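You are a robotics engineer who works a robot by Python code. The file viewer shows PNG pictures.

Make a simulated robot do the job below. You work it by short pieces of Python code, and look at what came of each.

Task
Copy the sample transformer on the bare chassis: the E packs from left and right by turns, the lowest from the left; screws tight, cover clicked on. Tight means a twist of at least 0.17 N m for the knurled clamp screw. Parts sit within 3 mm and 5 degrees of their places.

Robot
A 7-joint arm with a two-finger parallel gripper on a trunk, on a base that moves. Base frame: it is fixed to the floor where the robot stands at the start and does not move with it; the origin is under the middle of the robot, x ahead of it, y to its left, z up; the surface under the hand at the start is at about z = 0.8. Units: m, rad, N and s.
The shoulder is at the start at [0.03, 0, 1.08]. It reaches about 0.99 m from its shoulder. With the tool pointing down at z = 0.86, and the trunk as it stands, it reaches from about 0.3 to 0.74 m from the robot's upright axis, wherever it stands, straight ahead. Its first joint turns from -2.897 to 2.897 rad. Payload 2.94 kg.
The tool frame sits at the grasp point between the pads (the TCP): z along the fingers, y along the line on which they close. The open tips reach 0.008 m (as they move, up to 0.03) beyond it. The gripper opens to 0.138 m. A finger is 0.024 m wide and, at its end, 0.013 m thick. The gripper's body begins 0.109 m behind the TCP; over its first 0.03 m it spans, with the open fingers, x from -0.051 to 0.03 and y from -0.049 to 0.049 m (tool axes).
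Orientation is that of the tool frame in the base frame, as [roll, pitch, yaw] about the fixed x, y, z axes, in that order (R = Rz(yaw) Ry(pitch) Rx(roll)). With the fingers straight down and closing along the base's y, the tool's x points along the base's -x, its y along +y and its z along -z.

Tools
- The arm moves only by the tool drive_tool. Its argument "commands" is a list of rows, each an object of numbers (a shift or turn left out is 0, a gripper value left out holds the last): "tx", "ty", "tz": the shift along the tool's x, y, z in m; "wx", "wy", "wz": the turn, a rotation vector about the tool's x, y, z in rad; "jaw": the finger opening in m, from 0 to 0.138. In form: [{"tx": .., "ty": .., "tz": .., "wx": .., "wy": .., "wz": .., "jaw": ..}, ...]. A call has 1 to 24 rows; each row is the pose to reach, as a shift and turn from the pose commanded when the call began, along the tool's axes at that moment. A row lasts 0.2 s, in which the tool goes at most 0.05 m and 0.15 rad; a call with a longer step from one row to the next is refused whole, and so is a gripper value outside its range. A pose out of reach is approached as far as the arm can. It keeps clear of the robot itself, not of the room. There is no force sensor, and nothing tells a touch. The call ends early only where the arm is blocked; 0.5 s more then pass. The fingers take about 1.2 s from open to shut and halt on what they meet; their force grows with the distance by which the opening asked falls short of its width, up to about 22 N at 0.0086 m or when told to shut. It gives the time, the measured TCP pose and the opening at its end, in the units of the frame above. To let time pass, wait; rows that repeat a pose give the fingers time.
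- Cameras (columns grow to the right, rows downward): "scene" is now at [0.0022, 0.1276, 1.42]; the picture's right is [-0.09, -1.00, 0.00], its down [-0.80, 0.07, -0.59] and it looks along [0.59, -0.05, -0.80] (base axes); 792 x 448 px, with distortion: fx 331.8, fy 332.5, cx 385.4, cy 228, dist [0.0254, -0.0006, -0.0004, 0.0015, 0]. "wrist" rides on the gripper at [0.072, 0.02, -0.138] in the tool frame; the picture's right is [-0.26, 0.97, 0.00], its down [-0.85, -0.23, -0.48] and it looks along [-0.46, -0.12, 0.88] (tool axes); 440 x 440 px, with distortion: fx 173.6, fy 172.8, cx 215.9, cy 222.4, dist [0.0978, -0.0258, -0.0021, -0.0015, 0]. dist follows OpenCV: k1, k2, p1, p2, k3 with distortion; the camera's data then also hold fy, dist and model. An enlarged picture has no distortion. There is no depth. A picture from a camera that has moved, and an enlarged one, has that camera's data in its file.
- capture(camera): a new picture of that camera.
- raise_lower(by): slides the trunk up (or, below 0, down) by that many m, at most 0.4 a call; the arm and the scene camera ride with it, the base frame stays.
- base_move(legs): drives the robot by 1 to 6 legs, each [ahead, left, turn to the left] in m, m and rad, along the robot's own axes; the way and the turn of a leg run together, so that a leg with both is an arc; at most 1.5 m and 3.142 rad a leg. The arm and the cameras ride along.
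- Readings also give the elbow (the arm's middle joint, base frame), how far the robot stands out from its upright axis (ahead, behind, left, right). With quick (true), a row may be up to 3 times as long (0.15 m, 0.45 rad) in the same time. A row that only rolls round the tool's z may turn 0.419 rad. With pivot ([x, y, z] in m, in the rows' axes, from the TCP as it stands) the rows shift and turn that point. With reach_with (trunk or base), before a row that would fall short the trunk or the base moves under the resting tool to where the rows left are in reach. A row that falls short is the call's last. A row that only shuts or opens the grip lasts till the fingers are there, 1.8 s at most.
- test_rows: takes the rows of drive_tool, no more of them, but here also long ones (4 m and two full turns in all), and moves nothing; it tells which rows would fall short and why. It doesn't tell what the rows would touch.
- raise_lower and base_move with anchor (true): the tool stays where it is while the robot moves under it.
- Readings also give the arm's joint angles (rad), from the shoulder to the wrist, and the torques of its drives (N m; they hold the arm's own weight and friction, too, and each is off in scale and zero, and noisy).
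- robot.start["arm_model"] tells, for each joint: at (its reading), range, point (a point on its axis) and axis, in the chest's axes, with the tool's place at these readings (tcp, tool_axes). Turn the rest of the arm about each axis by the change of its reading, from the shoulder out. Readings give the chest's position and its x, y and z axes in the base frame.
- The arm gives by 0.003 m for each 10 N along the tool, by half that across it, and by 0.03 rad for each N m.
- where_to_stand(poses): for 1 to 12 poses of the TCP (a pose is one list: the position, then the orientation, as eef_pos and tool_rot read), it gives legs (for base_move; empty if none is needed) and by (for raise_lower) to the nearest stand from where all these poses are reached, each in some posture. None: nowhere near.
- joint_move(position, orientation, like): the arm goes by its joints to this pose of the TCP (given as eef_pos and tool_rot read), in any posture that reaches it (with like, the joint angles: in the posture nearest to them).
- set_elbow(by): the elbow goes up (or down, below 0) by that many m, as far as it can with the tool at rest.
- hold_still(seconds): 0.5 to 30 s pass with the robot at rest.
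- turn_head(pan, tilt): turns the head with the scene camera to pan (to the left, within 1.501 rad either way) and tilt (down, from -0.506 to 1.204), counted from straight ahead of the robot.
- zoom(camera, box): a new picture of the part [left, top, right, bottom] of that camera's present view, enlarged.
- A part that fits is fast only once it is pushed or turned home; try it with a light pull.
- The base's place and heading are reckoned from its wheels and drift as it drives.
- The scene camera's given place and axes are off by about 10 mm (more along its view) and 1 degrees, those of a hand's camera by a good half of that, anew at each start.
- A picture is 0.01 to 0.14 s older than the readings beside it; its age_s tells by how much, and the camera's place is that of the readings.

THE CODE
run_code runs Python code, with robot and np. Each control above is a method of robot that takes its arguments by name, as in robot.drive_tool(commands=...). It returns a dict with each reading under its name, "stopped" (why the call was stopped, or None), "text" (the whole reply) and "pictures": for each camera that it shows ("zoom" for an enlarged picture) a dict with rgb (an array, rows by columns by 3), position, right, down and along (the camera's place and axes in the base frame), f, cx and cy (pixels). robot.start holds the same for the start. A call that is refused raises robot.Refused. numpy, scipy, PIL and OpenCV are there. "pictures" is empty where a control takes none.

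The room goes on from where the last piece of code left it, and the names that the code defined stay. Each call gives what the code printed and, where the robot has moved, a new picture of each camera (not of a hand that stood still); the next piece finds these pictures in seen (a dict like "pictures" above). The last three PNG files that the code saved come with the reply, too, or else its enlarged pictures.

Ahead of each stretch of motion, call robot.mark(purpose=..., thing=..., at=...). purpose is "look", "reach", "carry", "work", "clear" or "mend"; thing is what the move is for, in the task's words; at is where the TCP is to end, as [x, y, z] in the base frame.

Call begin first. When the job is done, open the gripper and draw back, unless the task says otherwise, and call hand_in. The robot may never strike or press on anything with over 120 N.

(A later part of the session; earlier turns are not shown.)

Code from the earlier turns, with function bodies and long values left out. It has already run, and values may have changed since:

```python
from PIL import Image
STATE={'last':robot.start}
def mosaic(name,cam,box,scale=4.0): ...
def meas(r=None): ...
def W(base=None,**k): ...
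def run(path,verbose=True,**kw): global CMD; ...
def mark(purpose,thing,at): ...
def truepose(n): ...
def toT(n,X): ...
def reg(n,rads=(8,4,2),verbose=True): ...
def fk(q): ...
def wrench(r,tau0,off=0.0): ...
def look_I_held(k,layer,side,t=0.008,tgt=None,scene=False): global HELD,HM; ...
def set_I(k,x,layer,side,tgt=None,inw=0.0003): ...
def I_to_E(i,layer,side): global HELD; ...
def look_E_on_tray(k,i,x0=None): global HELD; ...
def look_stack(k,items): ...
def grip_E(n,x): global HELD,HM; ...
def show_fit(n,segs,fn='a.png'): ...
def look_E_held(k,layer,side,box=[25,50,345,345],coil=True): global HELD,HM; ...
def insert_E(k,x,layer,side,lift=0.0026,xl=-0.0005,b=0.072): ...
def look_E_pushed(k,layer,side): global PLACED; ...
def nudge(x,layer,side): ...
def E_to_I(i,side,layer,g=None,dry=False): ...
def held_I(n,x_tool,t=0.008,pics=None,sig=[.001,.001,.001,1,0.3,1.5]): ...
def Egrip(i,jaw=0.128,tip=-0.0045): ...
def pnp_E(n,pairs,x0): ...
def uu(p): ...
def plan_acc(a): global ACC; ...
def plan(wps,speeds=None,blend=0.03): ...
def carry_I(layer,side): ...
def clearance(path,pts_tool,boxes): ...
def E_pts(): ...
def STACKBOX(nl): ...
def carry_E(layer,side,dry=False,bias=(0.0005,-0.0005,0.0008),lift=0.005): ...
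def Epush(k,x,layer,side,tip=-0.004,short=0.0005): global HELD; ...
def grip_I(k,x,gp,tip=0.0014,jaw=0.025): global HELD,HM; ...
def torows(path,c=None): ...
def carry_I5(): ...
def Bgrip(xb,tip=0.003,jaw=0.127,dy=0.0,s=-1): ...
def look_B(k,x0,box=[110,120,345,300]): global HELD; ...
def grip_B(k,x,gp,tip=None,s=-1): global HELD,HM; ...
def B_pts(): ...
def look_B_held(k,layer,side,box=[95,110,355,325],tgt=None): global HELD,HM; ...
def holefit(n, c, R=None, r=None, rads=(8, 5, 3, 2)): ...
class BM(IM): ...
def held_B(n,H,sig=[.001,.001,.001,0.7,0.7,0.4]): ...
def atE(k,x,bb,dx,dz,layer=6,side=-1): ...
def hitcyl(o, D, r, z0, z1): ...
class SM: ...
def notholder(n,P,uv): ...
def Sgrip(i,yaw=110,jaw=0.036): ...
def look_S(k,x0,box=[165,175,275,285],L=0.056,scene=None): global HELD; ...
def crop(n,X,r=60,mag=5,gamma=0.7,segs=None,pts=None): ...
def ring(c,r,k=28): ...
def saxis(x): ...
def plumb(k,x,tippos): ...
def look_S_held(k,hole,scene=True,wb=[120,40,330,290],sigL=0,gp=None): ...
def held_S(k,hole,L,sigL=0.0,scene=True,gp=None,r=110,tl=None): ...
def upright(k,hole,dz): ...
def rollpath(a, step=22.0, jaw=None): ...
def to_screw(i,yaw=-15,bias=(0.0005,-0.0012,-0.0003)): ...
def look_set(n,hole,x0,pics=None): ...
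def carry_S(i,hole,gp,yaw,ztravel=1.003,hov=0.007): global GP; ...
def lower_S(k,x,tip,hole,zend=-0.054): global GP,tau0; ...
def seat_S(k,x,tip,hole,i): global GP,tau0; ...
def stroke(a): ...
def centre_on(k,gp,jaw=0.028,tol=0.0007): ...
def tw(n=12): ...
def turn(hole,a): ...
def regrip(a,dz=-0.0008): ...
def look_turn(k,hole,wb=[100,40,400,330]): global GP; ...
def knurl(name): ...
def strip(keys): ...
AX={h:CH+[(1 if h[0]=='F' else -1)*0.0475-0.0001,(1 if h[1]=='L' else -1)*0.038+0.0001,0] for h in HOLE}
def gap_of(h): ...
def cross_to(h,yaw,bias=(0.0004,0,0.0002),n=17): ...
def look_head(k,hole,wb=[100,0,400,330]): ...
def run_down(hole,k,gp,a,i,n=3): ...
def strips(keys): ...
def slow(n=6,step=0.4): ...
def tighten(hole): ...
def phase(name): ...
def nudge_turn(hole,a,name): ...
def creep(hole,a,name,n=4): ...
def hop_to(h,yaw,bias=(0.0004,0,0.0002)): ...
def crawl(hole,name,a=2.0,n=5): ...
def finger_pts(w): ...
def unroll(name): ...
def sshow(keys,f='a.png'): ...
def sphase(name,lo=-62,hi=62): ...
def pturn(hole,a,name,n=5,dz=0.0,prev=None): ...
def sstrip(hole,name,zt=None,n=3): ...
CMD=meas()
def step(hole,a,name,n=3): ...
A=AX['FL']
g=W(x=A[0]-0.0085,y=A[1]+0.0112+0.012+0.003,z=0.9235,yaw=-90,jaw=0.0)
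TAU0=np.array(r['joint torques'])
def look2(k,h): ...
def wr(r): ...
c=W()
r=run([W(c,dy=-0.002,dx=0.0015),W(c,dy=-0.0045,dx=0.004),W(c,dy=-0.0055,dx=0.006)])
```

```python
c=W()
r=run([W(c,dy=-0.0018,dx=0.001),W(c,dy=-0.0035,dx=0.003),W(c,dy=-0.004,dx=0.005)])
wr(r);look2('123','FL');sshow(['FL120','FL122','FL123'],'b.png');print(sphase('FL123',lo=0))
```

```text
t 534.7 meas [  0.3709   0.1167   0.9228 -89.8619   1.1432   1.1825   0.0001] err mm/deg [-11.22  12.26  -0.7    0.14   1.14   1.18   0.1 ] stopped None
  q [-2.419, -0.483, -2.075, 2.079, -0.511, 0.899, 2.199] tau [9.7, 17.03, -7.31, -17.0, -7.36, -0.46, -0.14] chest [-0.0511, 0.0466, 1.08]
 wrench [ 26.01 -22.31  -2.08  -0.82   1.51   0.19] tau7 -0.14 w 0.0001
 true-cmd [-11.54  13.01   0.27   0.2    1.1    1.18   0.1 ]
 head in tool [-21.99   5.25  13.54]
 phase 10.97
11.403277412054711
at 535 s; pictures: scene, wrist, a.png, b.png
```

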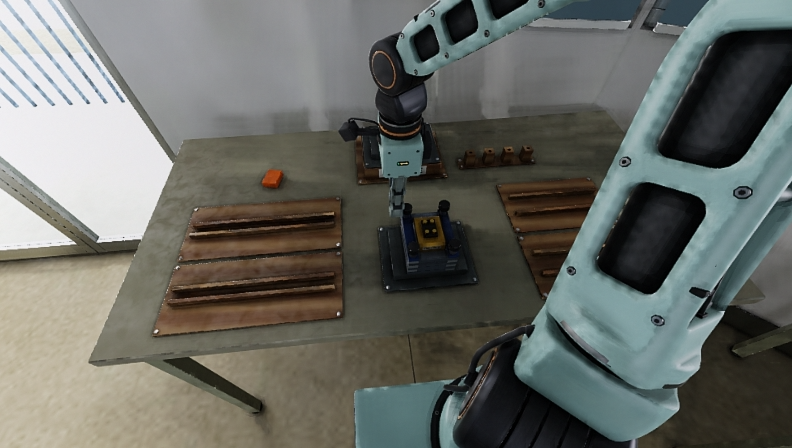

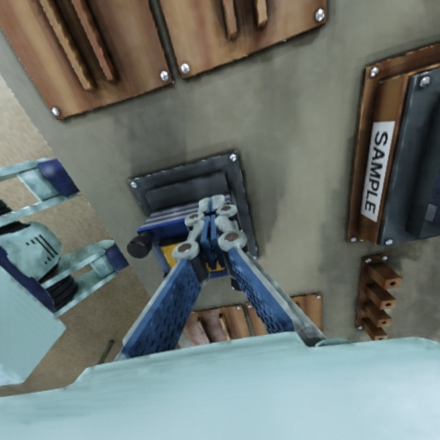

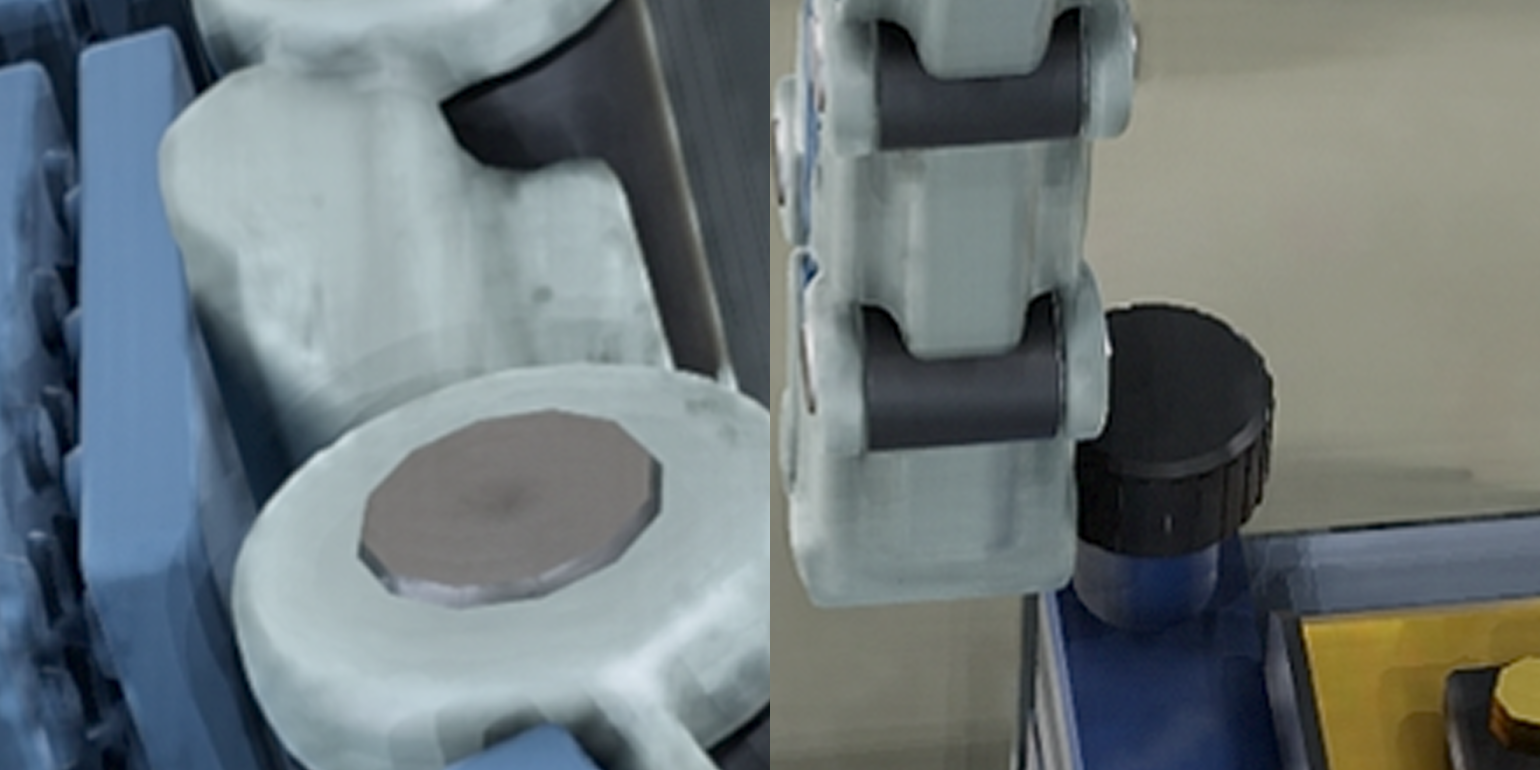

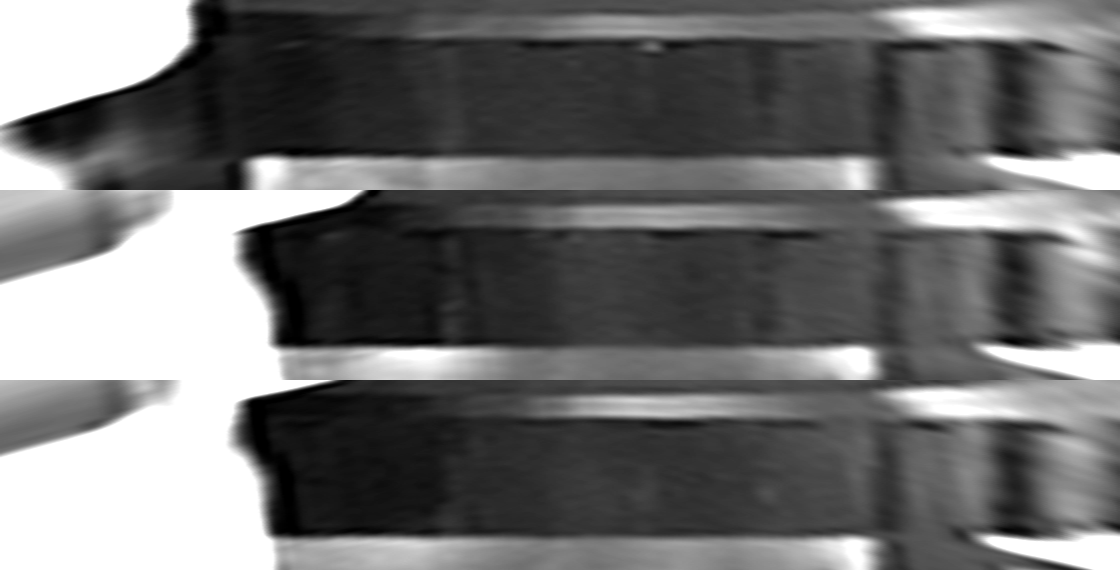

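```python
A=AX['FL'];c=W();ZP=0.9175
g=W(x=A[0]-0.0003,y=A[1]+0.0008,z=0.9405,yaw=-84)
mark('reach','clamp screw 2',g)
c1=W(x=0.3695,y=0.1225,z=0.9245)
p=[W(c,dx=-0.005,dy=0.0055),W(c,dx=-0.0105,dy=0.0135),c1,W(c1,z=0.932,yaw=-89),W(c1,z=0.940,dy=-0.002,dx=0.001,yaw=-88),W(g,z=0.9435,dy=0.014,dx=-0.003,yaw=-86),W(g,z=0.943,dy=0.004,dx=-0.001,yaw=-85),g]
r=run(p);TAU0=np.array(r['joint torques']);print(TAU0)
look2('124','FL');sshow(['FL120','FL124'],'b.png');print(sphase('FL124',lo=0))
```

```text
t 536.8 meas [  0.3764   0.096    0.9413 -84.3733   0.0202  -0.2049   0.0001] err mm/deg [ 1.08 -0.54  0.8  -0.37  0.02 -0.2   0.1 ] stopped None
  q [-2.323, -0.445, -2.009, 2.079, -0.51, 0.927, 2.068] tau [-0.7, 10.12, 3.27, -6.63, 0.0, -0.03, 0.09] chest [-0.0488, 0.0445, 1.0814]
[-0.7  10.12  3.27 -6.63  0.   -0.03  0.09]
 true-cmd [ 0.14 -0.44  1.48 -0.39 -0.   -0.11  0.1 ]
 head in tool [-0.37  0.06 32.28]
 phase 13.41
10.666632500707632
at 537 s; pictures: scene, wrist, a.png, b.png
```

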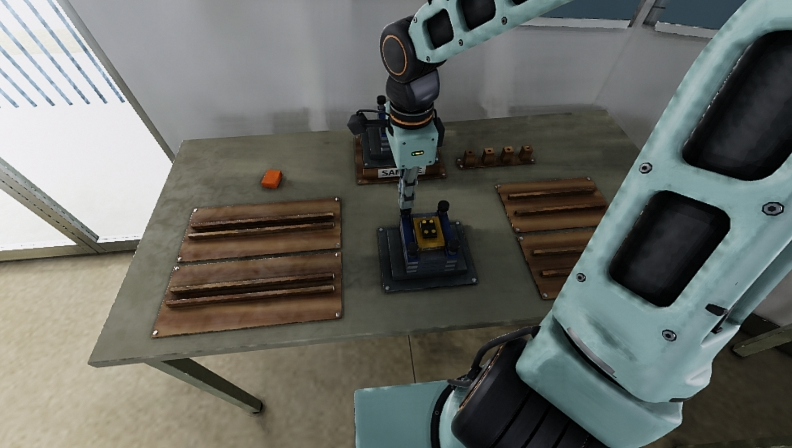

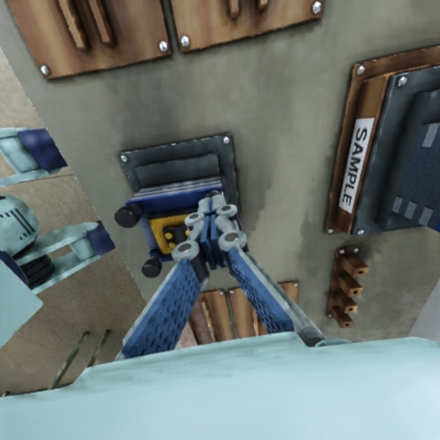

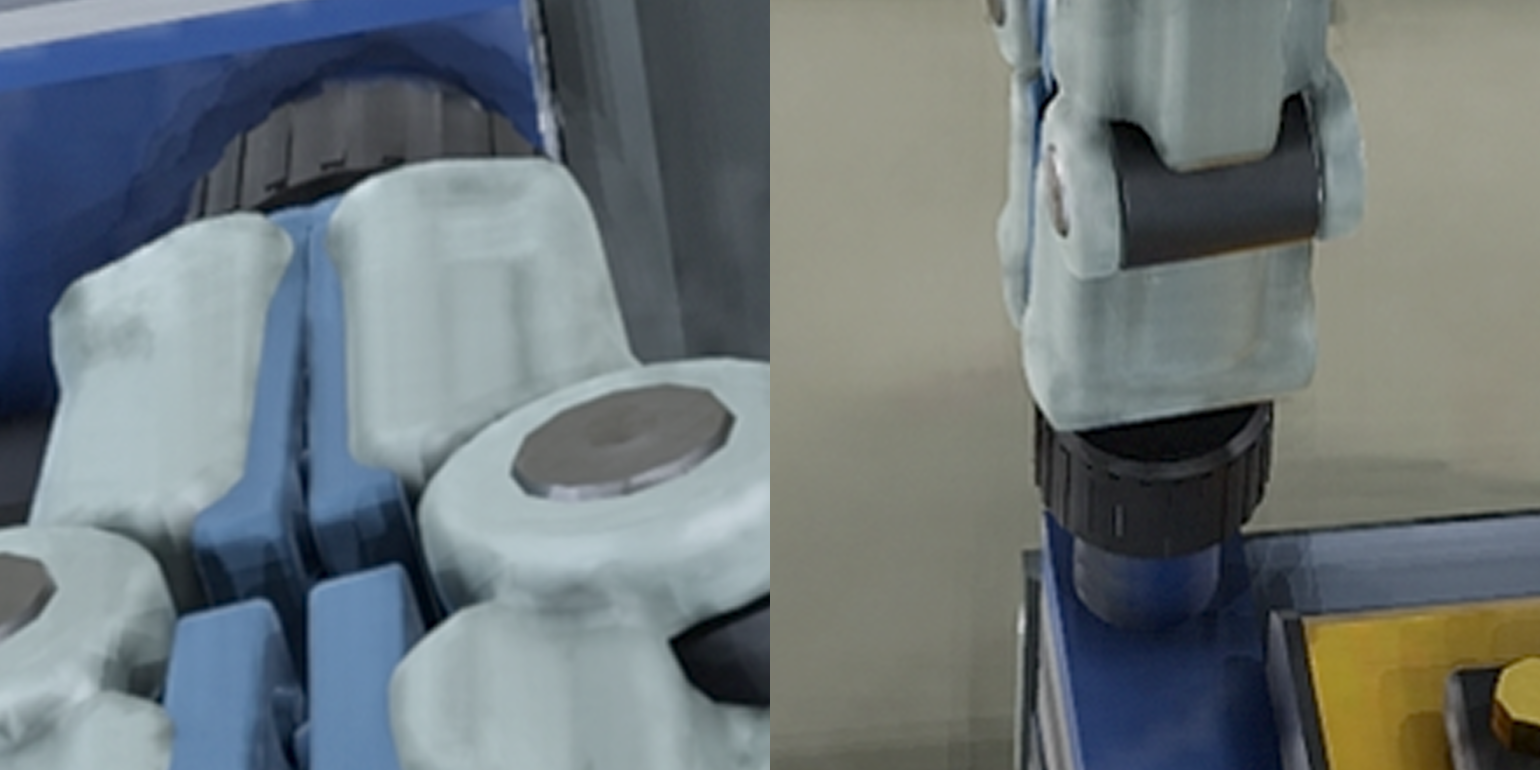

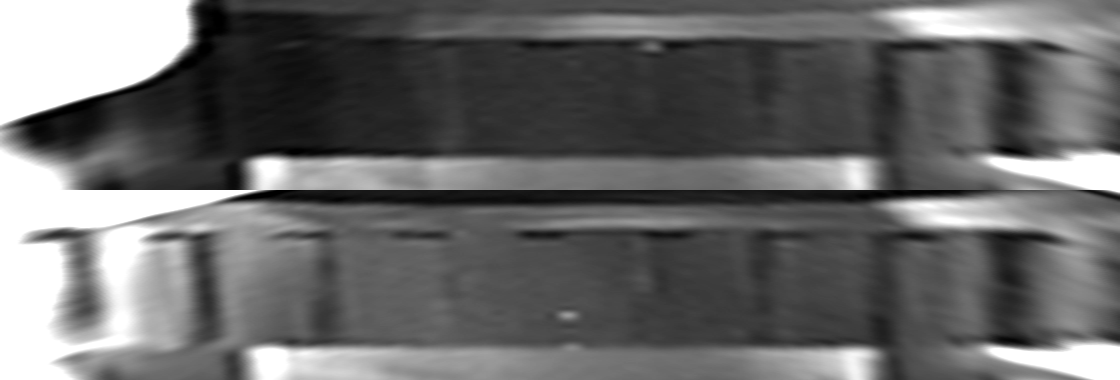

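```python
def press_turn(hole,name,zp=0.9166,a=12):
    c=W();mark('work','clamp screw %d'%dict(NL=1,FL=2,NR=3,FR=4)[hole],W(z=0.9348))
    p=[W(c,z=c[2]+(zp-c[2])*s) for s in(0.2,0.5,0.8,0.95)]+[W(c,z=zp,dyaw=-a*s) for s in(0.08,0.25,0.45,0.65,0.85,1.0)]
    r=run(p);sstrip(hole,name);print(' tau7',r['joint torques'][6],'wrench',np.round(wrench(r,TAU0,off=0.027),2),'phase',round(sphase(name),2),round(sphase(name,lo=0),2),round(sphase(name,hi=0),2));return r
print(sphase('FL124',lo=0),sphase('FL124',hi=0))
r=press_turn('FL','FL125');sshow(['FL124','FL125'],'b.png')
```

```text
10.666632500707632 0.12219118699794333
t 539.2 meas [  0.3763   0.0953   0.9352 -95.2017  -0.2054  -0.3606   0.0001] err mm/deg [ 0.98 -1.24 18.6   0.8  -0.21 -0.36  0.1 ] stopped None
  q [-2.382, -0.442, -2.077, 2.079, -0.504, 0.902, 2.253] tau [-1.6, -2.0, -1.01, 3.76, 0.71, -2.14, 0.5] chest [-0.0521, 0.0431, 1.0809]
 tau7 0.5 wrench [  2.06   4.15 -47.62   0.36  -0.84  -0.4 ] phase 5.27 3.52 7.27
at 539 s; pictures: scene, wrist, b.png
```

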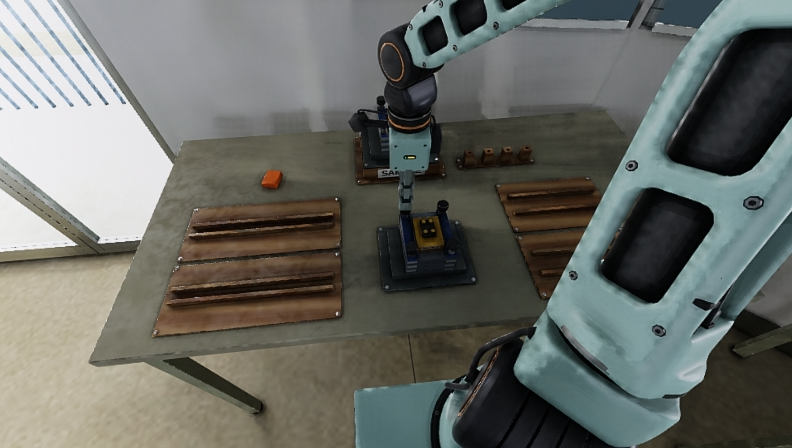

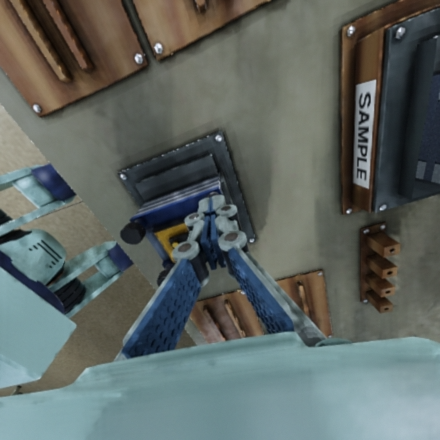

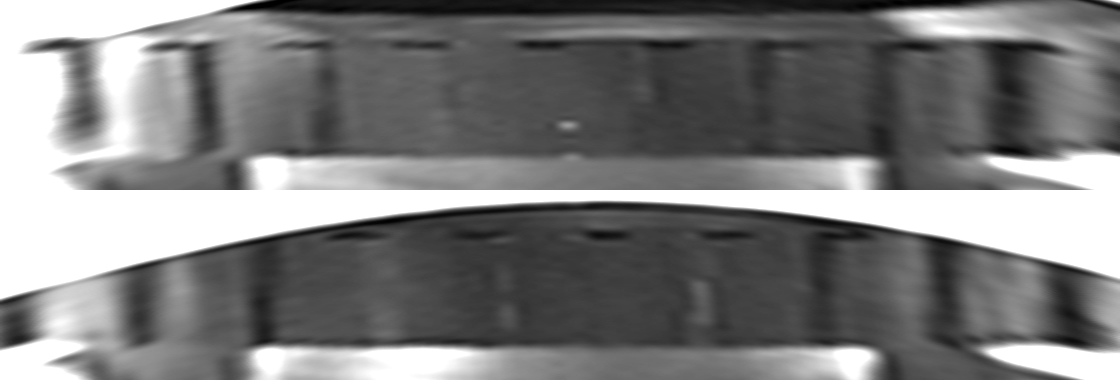

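```python
def over_head(h,yaw=-84,bias=(-0.0005,0.0008)):
    A=AX[h];c=W();g=W(x=A[0]+bias[0],y=A[1]+bias[1],z=0.9395,yaw=yaw)
    c1=W(c,z=0.9365);up=[W(c,z=c[2]+0.007),W(c,z=c[2]+0.016)]
    pp=_plan_from(c1,[W(c1,z=0.950),W(g,z=0.950),g],[0.010,0.022,0.008],[0.008,0.008])
    return np.vstack([up,pp]),g
def _plan_from(c1,wps,speeds,blend):
    global CMD
    s=CMD.copy();CMD=c1.copy()
    try: return plan(wps,speeds,blend)
    finally: CMD=s
p,g=over_head('NR');print(np.round(p,4));print(robot.test_rows(commands=torows(p))['text'])
```

```text
[[  0.3753   0.0965   0.9236 -96.       0.       0.       0.    ]
 [  0.3753   0.0965   0.9326 -96.       0.       0.       0.    ]
 [  0.3753   0.0965   0.942  -96.       0.       0.       0.    ]
 [  0.3687   0.0913   0.95   -95.1711   0.       0.       0.    ]
 [  0.3527   0.0785   0.95   -93.1502   0.       0.       0.    ]
 [  0.3367   0.0657   0.95   -91.1279   0.       0.       0.    ]
 [  0.3206   0.0529   0.95   -89.1057   0.       0.       0.    ]
 [  0.3046   0.0401   0.95   -87.0834   0.       0.       0.    ]
 [  0.2886   0.0273   0.95   -85.0634   0.       0.       0.    ]
 [  0.2801   0.0205   0.9445 -84.       0.       0.       0.    ]
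 [  0.2801   0.0205   0.9395 -84.       0.       0.       0.    ]]
every row is in reach
at 539 s; pictures: scene, wrist
```

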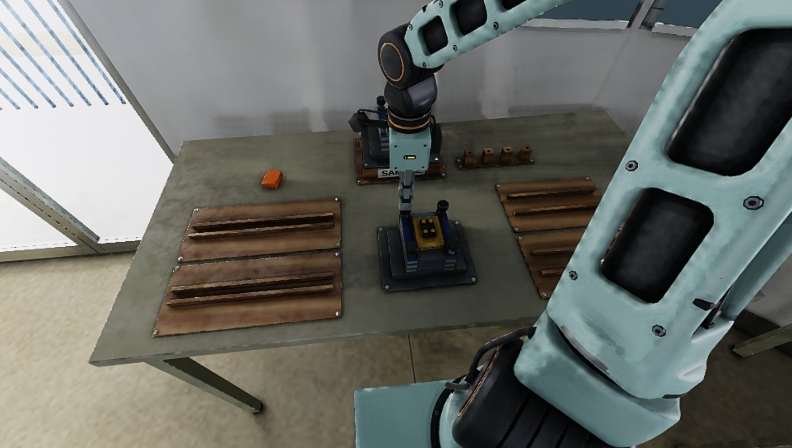

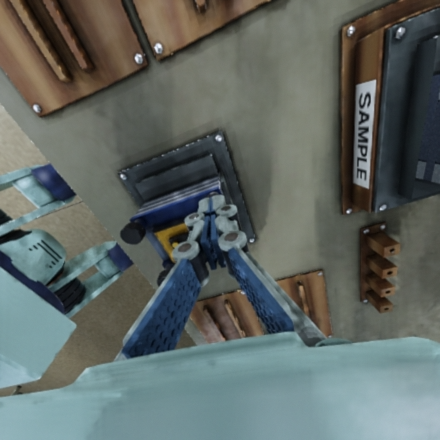

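```python
mark('reach','clamp screw 3',g)
r=run(p);TAU0=np.array(r['joint torques']);print(TAU0)
look2('126','NR');sstrip('FL','FL126');print('FL',sphase('FL126'));sshow(['FL125','FL126','NR1','NR126'],'b.png')
```

```text
t 541.9 meas [  0.2801   0.022    0.9384 -84.087    0.0782  -0.1988   0.0001] err mm/deg [-0.02  1.46 -1.1  -0.09  0.08 -0.2   0.1 ] stopped None
  q [-1.489, -0.12, -1.515, 2.382, -0.171, 0.77, 1.566] tau [-0.29, 1.86, 1.12, -6.84, 0.0, -0.03, 0.08] chest [-0.0481, 0.0432, 1.0805]
[-0.29  1.86  1.12 -6.84  0.   -0.03  0.08]
 true-cmd [ 0.14  0.68  0.18 -0.16  0.04 -0.15  0.1 ]
 head in tool [-1.52  0.13 29.98]
 phase 2.44
FL 6.6107544574729475
at 542 s; pictures: scene, wrist, a.png, b.png
```

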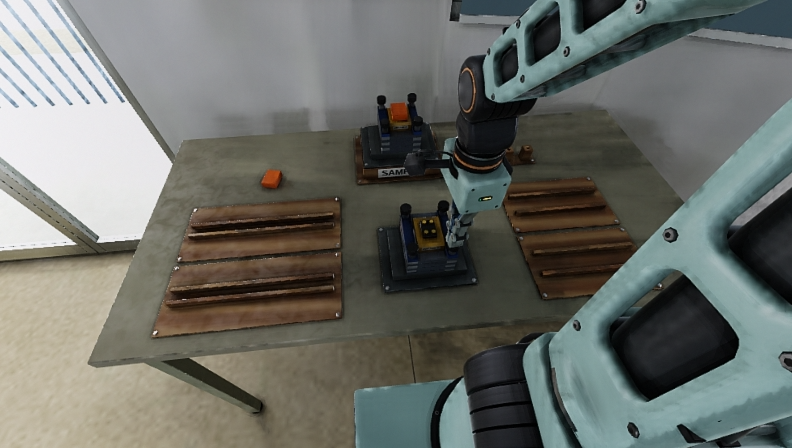

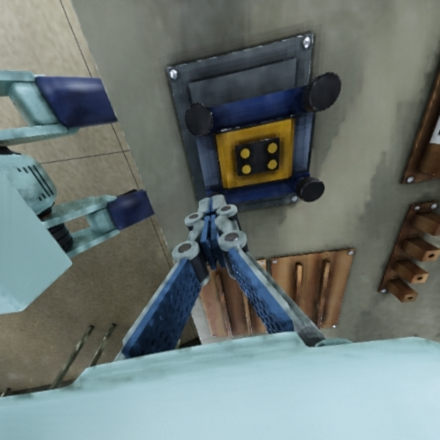

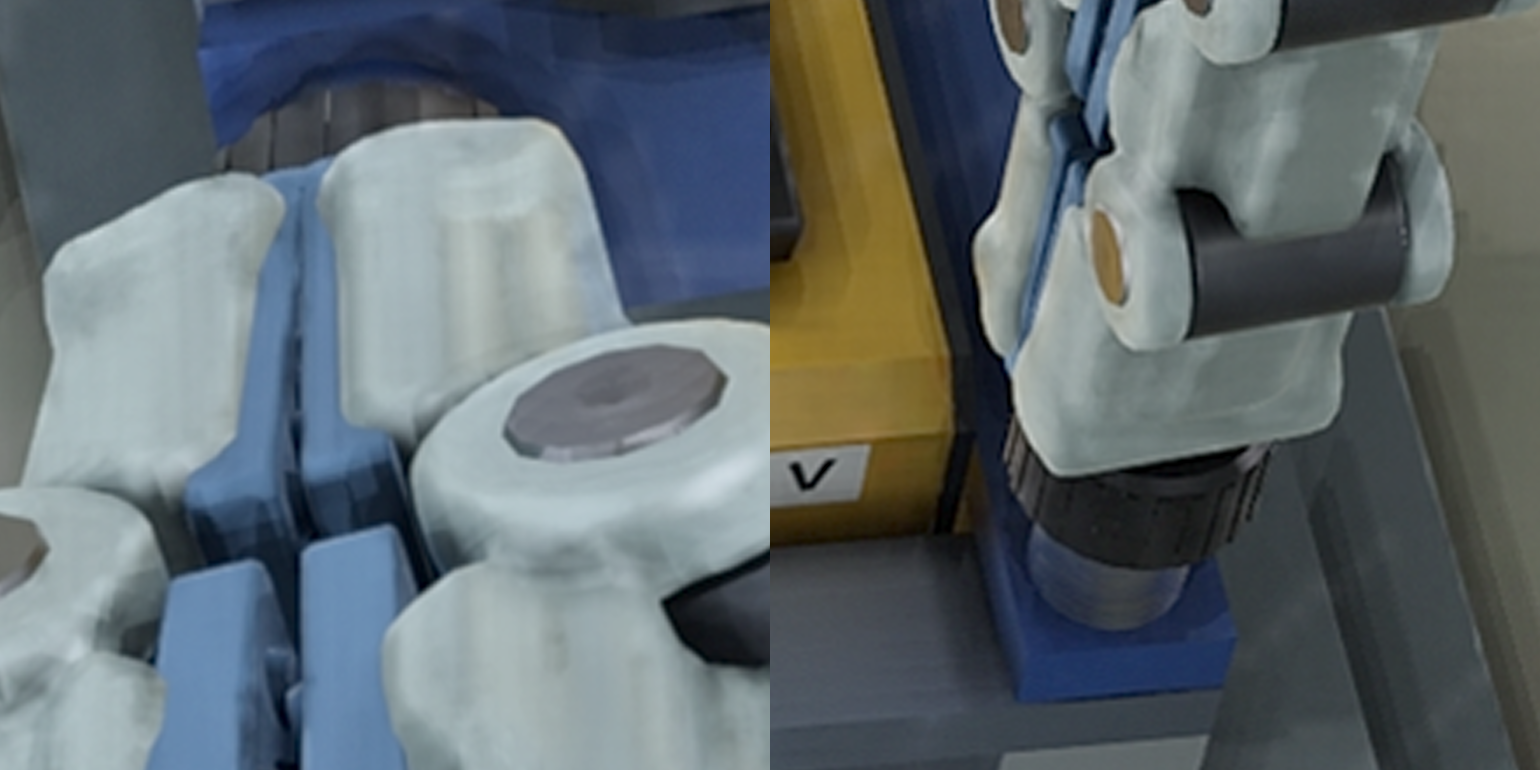

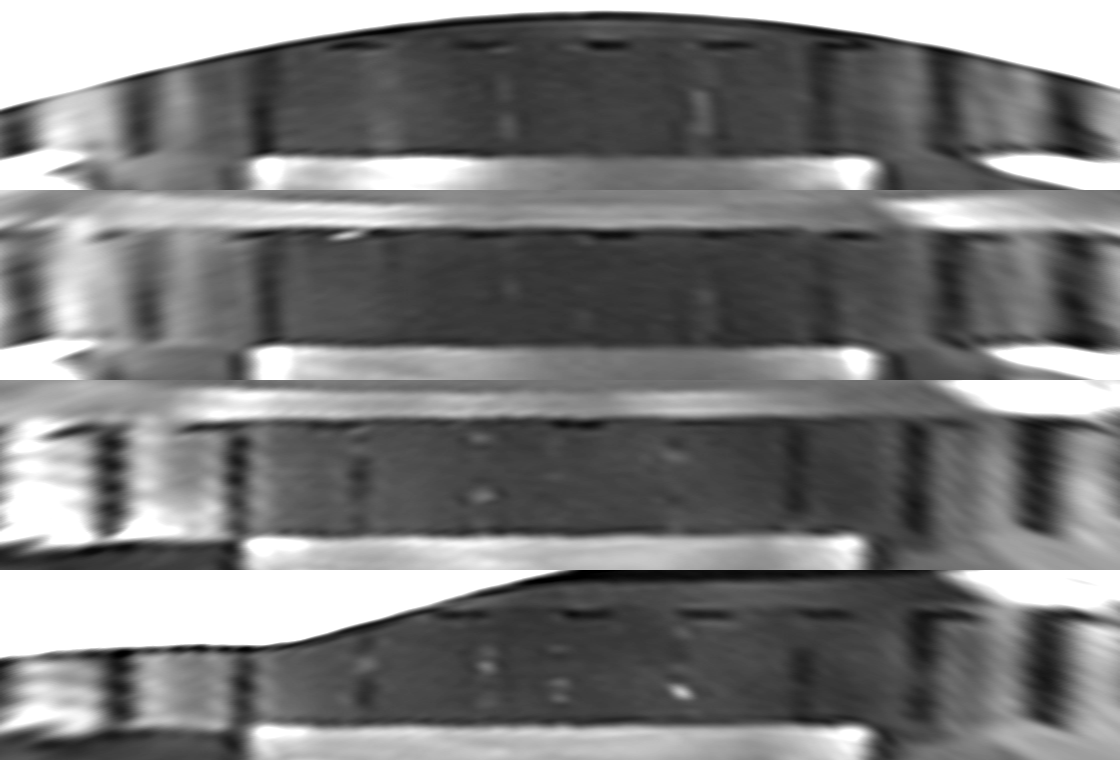

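```python
def press_turn(hole,name,d=(0,0),zp=0.9166,a=12):
    c=W(dx=d[0],dy=d[1]);mark('work','clamp screw %d'%dict(NL=1,FL=2,NR=3,FR=4)[hole],W(c,z=0.9348))
    p=[W(c,z=c[2]+(zp-c[2])*s) for s in(0.1,0.42,0.76,0.95)]+[W(c,z=zp,dyaw=-a*s) for s in(0.08,0.25,0.45,0.65,0.85,1.0)]
    r=run(p);sstrip(hole,name);print(' tau7',r['joint torques'][6],'wrench',np.round(wrench(r,TAU0,off=0.027),2),'phase',round(sphase(name),2),round(sphase(name,lo=0),2),round(sphase(name,hi=0),2));return r
print(sphase('NR126',lo=0),sphase('NR126',hi=0))
r=press_turn('NR','NR127',d=(-0.0001,-0.0013),zp=0.9166);sshow(['NR126','NR127'],'b.png')
```

```text
0.6377568220124942 4.781728009696142
t 543.6 meas [  0.2846   0.0187   0.9349 -84.0872  -0.1529   0.3639   0.0001] err mm/deg [ 4.58 -0.54 18.3  11.91 -0.15  0.36  0.1 ] stopped stopped in row 5: the arm was blocked; the commanded pose is now the measured one
  q [-1.681, -0.133, -1.703, 2.368, -0.197, 0.771, 1.587] tau [-0.86, 3.0, 1.78, -4.4, 0.58, 0.44, 0.05] chest [-0.0481, 0.0431, 1.0801]
time: 543.6
eef_pos: [0.2846, 0.0187, 0.9349]
tool_rot: [-3.135, 0.002, 1.674]
gripper_width: 0.0001
joint angles: [-1.681, -0.133, -1.703, 2.368, -0.197, 0.771, 1.587]
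joint torques: [-0.86, 3.0, 1.78, -4.4, 0.58, 0.44, 0.05]
elbow: [0.0203, -0.0007, 1.4365]
joints allow a turn about the tool's z of: [1.571, -5.585]
trunk travel left (down, up): [-0.302, 0.152]
robot x, y, heading: [-0.0503, 0.0449, -0.001]
stands out: [0.385, 0.283, 0.283, 0.283]
chest position: [-0.0481, 0.0431, 1.0801]
chest axes: [[1.0, -0.0004, 0.0002], [0.0004, 1.0, 0.0002], [-0.0002, -0.0002, 1.0]]
head pan, tilt: [-0.089, 0.935]
stopped in row 5: the arm was blocked; the commanded pose is now the measured one
Traceback (most recent call last):
  File "code217", line 6, in <module>
    r=press_turn('NR','NR127',d=(-0.0001,-0.0013),zp=0.9166);sshow(['NR126','NR127'],'b.png')
  File "code217", line 4, in press_turn
    r=run(p);sstrip(hole,name);print(' tau7',r['joint torques'][6],'wrench',np.round(wrench(r,TAU0,off=0.027),2),'phase',round(sphase(name),2),round(sphase(name,lo=0),2),round(sphase(name,hi=0),2));return r
  File "code10", line 64, in run
    report(r);print(r['text']);raise RuntimeError('stopped: '+str(r['stopped']))
                               ^^^^^^^^^^^^^^^^^^^^^^^^^^^^^^^^^^^^^^^^^^^^^^^^^
RuntimeError: stopped: stopped in row 5: the arm was blocked; the commanded pose is now the measured one
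at 544 s; pictures: scene, wrist
```

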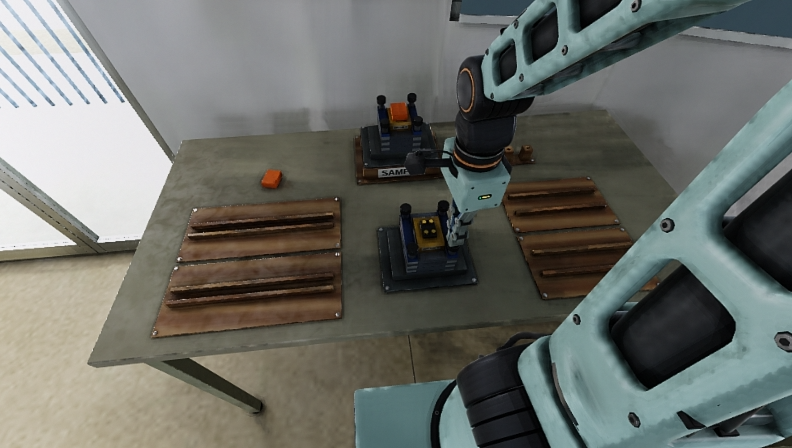

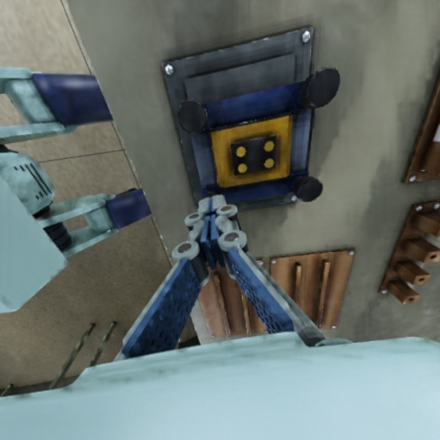

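```python
r=STATE['last'];print('residual',np.round(wrench(r,TAU0,off=0.027),2))
CMD=meas();CMD[6]=0.0;CMD[:3]+=[-0.0015,0.0011,-0.0035]
A=AX['NR'];g=W(x=A[0]-0.0003,y=A[1],z=0.9385,yaw=-84,tx=0,ty=0)
mark('mend','clamp screw 3',g)
r=run([W(z=0.9365),W(g,dx=0.001,z=0.9392),g]);TAU0=np.array(r['joint torques']);print(TAU0)
look2('128','NR');sshow(['NR126','NR128'],'b.png')
```

```text
residual [-24.02   2.59  14.4    0.02  -6.64   0.06]
t 544.5 meas [  0.2801   0.0186   0.9428 -84.0296  -0.2315   0.0099   0.0001] err mm/deg [-0.22 -1.14  4.3  -0.03 -0.23  0.01  0.1 ] stopped None
  q [-1.456, -0.126, -1.482, 2.379, -0.183, 0.784, 1.573] tau [-0.69, 1.27, 0.93, -7.29, 0.03, 0.12, 0.07] chest [-0.049, 0.043, 1.0833]
[-0.69  1.27  0.93 -7.29  0.03  0.12  0.07]
 true-cmd [-0.5  -1.    4.87 -0.12 -0.21  0.05  0.1 ]
 head in tool [ 1.03  0.94 33.66]
 phase 2.43
at 545 s; pictures: scene, wrist, a.png, b.png
```

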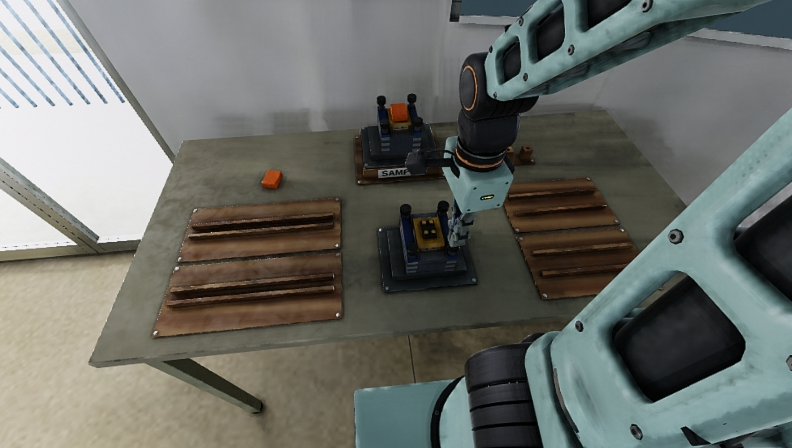

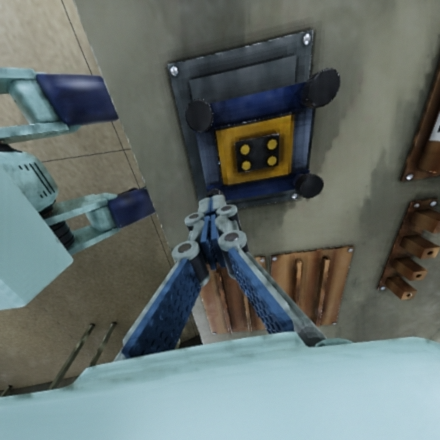

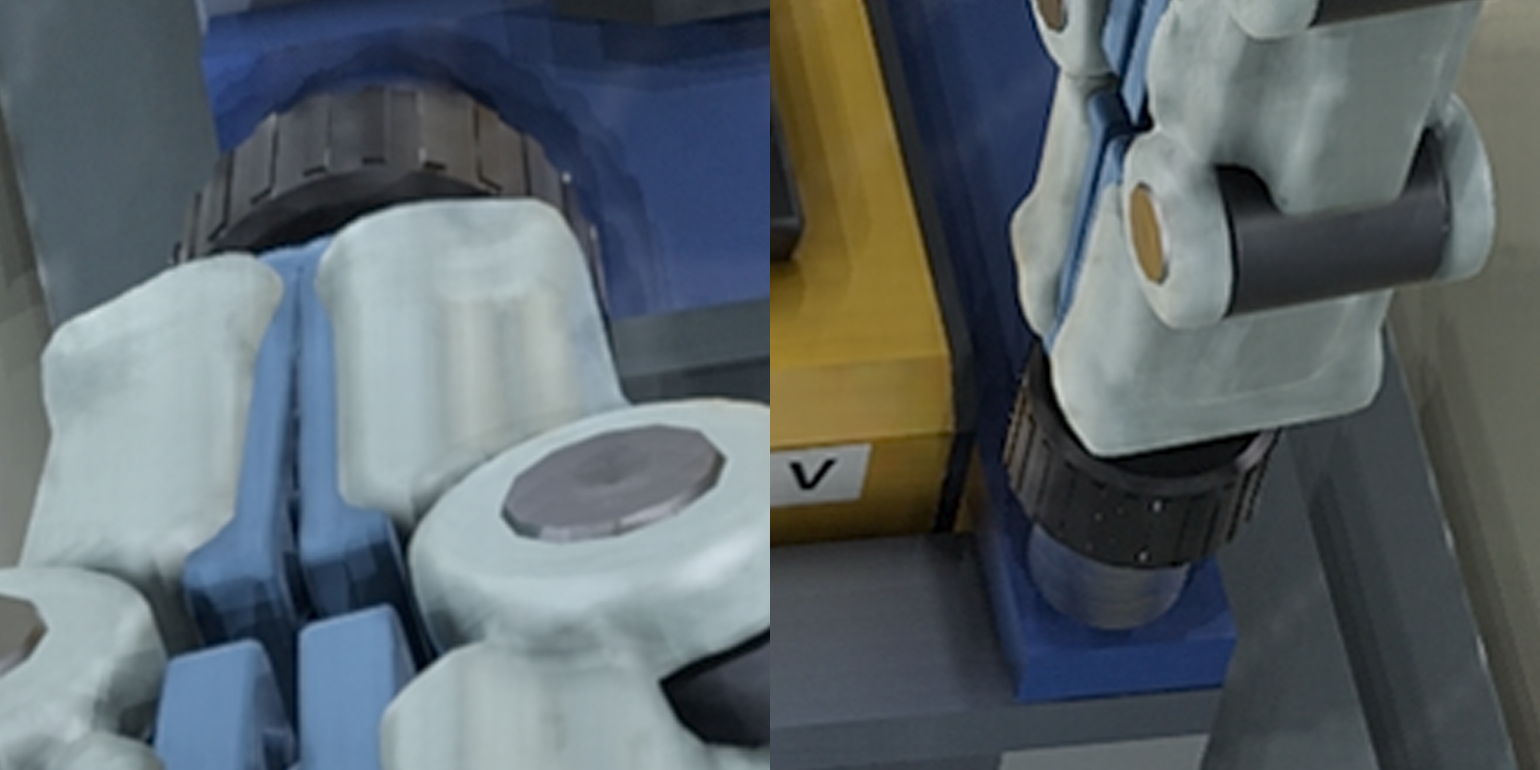

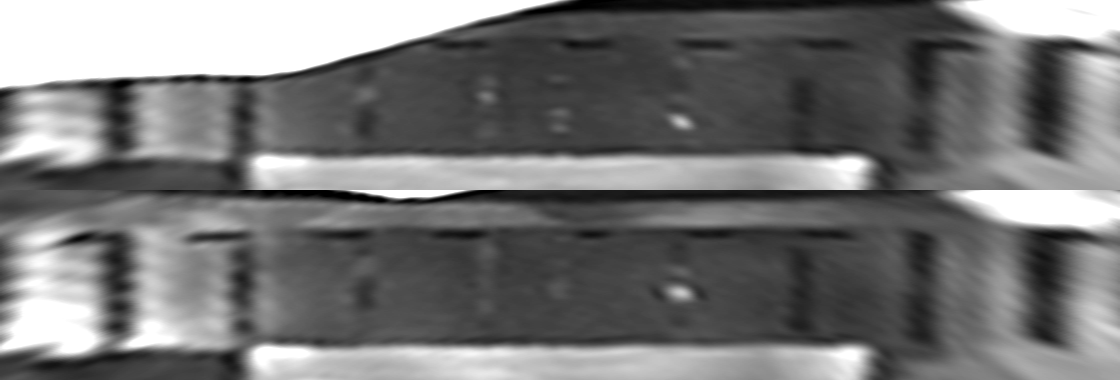

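```python
def force(r,tau0,off=0.027):
    P,R,ax,pt=fk(r['joint angles']);P=P+R[:,2]*off
    J=np.cross(ax,P-pt);dt=np.array(r['joint torques'])-tau0;w=1/np.array([.5,.6,.5,.6,.25,.25,.3])
    A_=np.vstack([J*w[:,None],np.diag([1/4,1/4,0])]);return np.linalg.lstsq(A_,np.r_[dt*w,0,0,0],rcond=None)[0]
CMD[2]+=0.0045
c=W(dx=0.0006,dy=0.0008);zp=0.9348-0.013
mark('work','clamp screw 3',W(c,z=0.9348))
r=run([W(c,z=c[2]+(zp-c[2])*s) for s in(0.2,0.48,0.75,0.93,1.0)]);print(force(r,TAU0))
```

```text
t 545.8 meas [  0.281    0.0194   0.9358 -84.1444  -0.135    0.1931   0.0001] err mm/deg [ 0.08 -1.14 14.   -0.14 -0.13  0.19  0.1 ] stopped None
  q [-1.705, -0.15, -1.721, 2.375, -0.222, 0.764, 1.611] tau [-1.06, 0.73, 0.56, 1.41, 0.38, -2.78, 0.01] chest [-0.0517, 0.0445, 1.0828]
[  8.0545   1.8021 -46.8315]
at 546 s; pictures: scene, wrist
```

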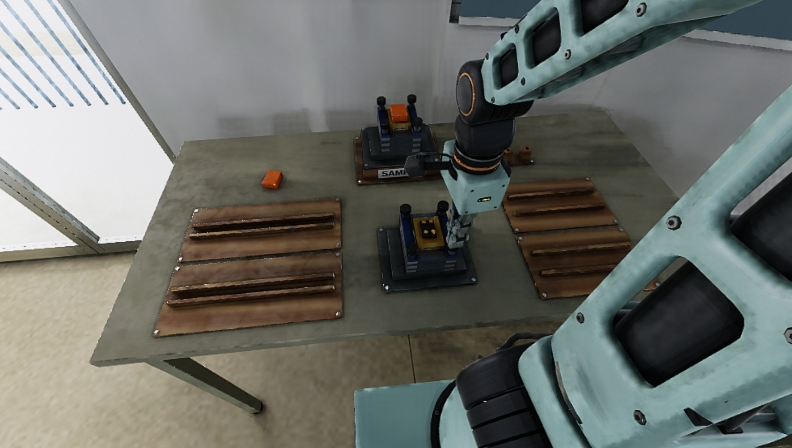

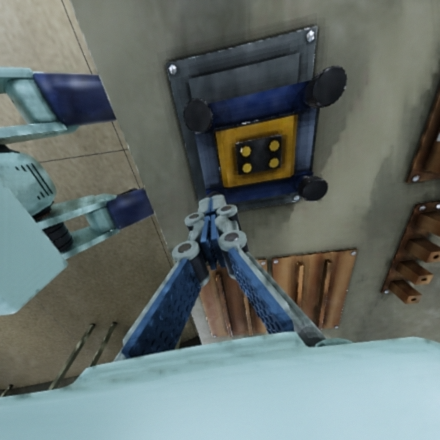

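```python
c=W();r=run([W(c,dz=-0.0005,dyaw=-12*s) for s in(0.08,0.25,0.45,0.65,0.85,1.0)]);print(force(r,TAU0),r['joint torques'][6])
sstrip('NR','NR129');print(sphase('NR128',lo=0),sphase('NR129',lo=0));sshow(['NR128','NR129'],'b.png')
```

```text
t 547.2 meas [  0.2811   0.0194   0.935  -95.3178  -0.2502   0.4027   0.0001] err mm/deg [ 0.18 -1.14 13.7   0.68 -0.25  0.4   0.1 ] stopped None
  q [-1.756, -0.122, -1.784, 2.372, -0.178, 0.761, 1.765] tau [-1.36, -0.93, -0.09, 1.43, 0.65, -3.07, 0.45] chest [-0.0518, 0.0448, 1.0823]
[  9.0912   1.9446 -50.258 ] 0.45
0.49093791812896664 14.106289737359779
at 547 s; pictures: scene, wrist, b.png
```

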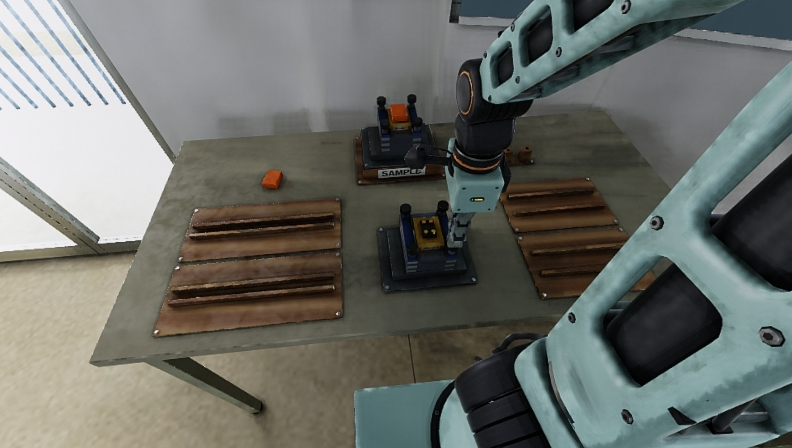

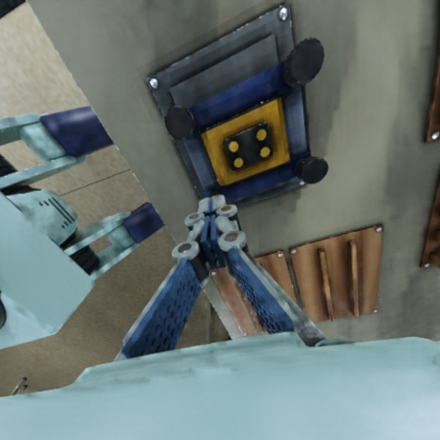

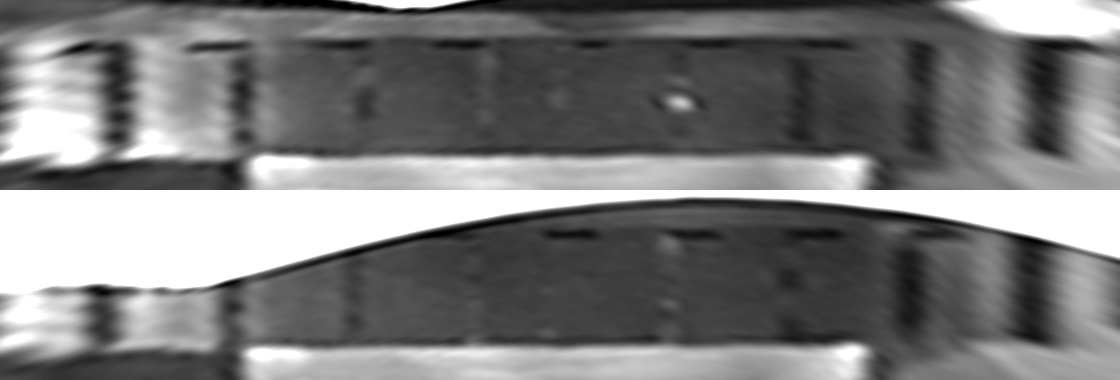

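```python
c=W();r=run([W(c,dz=-0.001,dyaw=-9*s) for s in(0.15,0.4,0.65,0.85,1.0)]);print(force(r,TAU0),r['joint torques'][6])
sstrip('NR','NR130');print(sphase('NR130',lo=0))
p,g=over_head('NL',yaw=-84,bias=(-0.0003,0.0003));p[1,2]=min(p[1,2],0.934);print(np.round(p,4));print(robot.test_rows(commands=torows(p))['text'])
mark('reach','clamp screw 1',g)
r=run(p);TAU0=np.array(r['joint torques']);print(TAU0)
look2('131','NL');sstrip('NR','NR131');print('NR',sphase('NR131',lo=0));sshow(['NR128','NR130','NR131','NL1','NL131'],'b.png')
```

```text
t 548.2 meas [  0.2845   0.019    0.9352 -97.0942  -0.0744   0.7941   0.0001] err mm/deg [ 3.58 -1.54 14.9   7.91 -0.07  0.79  0.1 ] stopped stopped in row 3: the arm was blocked; the commanded pose is now the measured one
  q [-1.77, -0.127, -1.796, 2.36, -0.18, 0.777, 1.798] tau [-1.31, 3.2, 1.16, -4.81, 0.33, 0.36, 0.08] chest [-0.0494, 0.0435, 1.0809]
time: 548.2
eef_pos: [0.2845, 0.019, 0.9352]
tool_rot: [-3.128, 0.003, 1.447]
gripper_width: 0.0001
joint angles: [-1.77, -0.127, -1.796, 2.36, -0.18, 0.777, 1.798]
joint torques: [-1.31, 3.2, 1.16, -4.81, 0.33, 0.36, 0.08]
elbow: [0.0247, -0.0026, 1.4383]
joints allow a turn about the tool's z of: [1.222, -5.76]
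trunk travel left (down, up): [-0.302, 0.152]
robot x, y, heading: [-0.0502, 0.0449, -0.001]
stands out: [0.388, 0.283, 0.283, 0.283]
chest position: [-0.0494, 0.0435, 1.0809]
chest axes: [[1.0, -0.0003, 0.0004], [0.0003, 1.0, 0.0004], [-0.0004, -0.0004, 1.0]]
head pan, tilt: [-0.089, 0.935]
stopped in row 3: the arm was blocked; the commanded pose is now the measured one
Traceback (most recent call last):
  File "code221", line 1, in <module>
    c=W();r=run([W(c,dz=-0.001,dyaw=-9*s) for s in(0.15,0.4,0.65,0.85,1.0)]);print(force(r,TAU0),r['joint torques'][6])
            ~~~^^^^^^^^^^^^^^^^^^^^^^^^^^^^^^^^^^^^^^^^^^^^^^^^^^^^^^^^^^^^^
  File "code10", line 64, in run
    report(r);print(r['text']);raise RuntimeError('stopped: '+str(r['stopped']))
                               ^^^^^^^^^^^^^^^^^^^^^^^^^^^^^^^^^^^^^^^^^^^^^^^^^
RuntimeError: stopped: stopped in row 3: the arm was blocked; the commanded pose is now the measured one
at 548 s; pictures: scene, wrist
```

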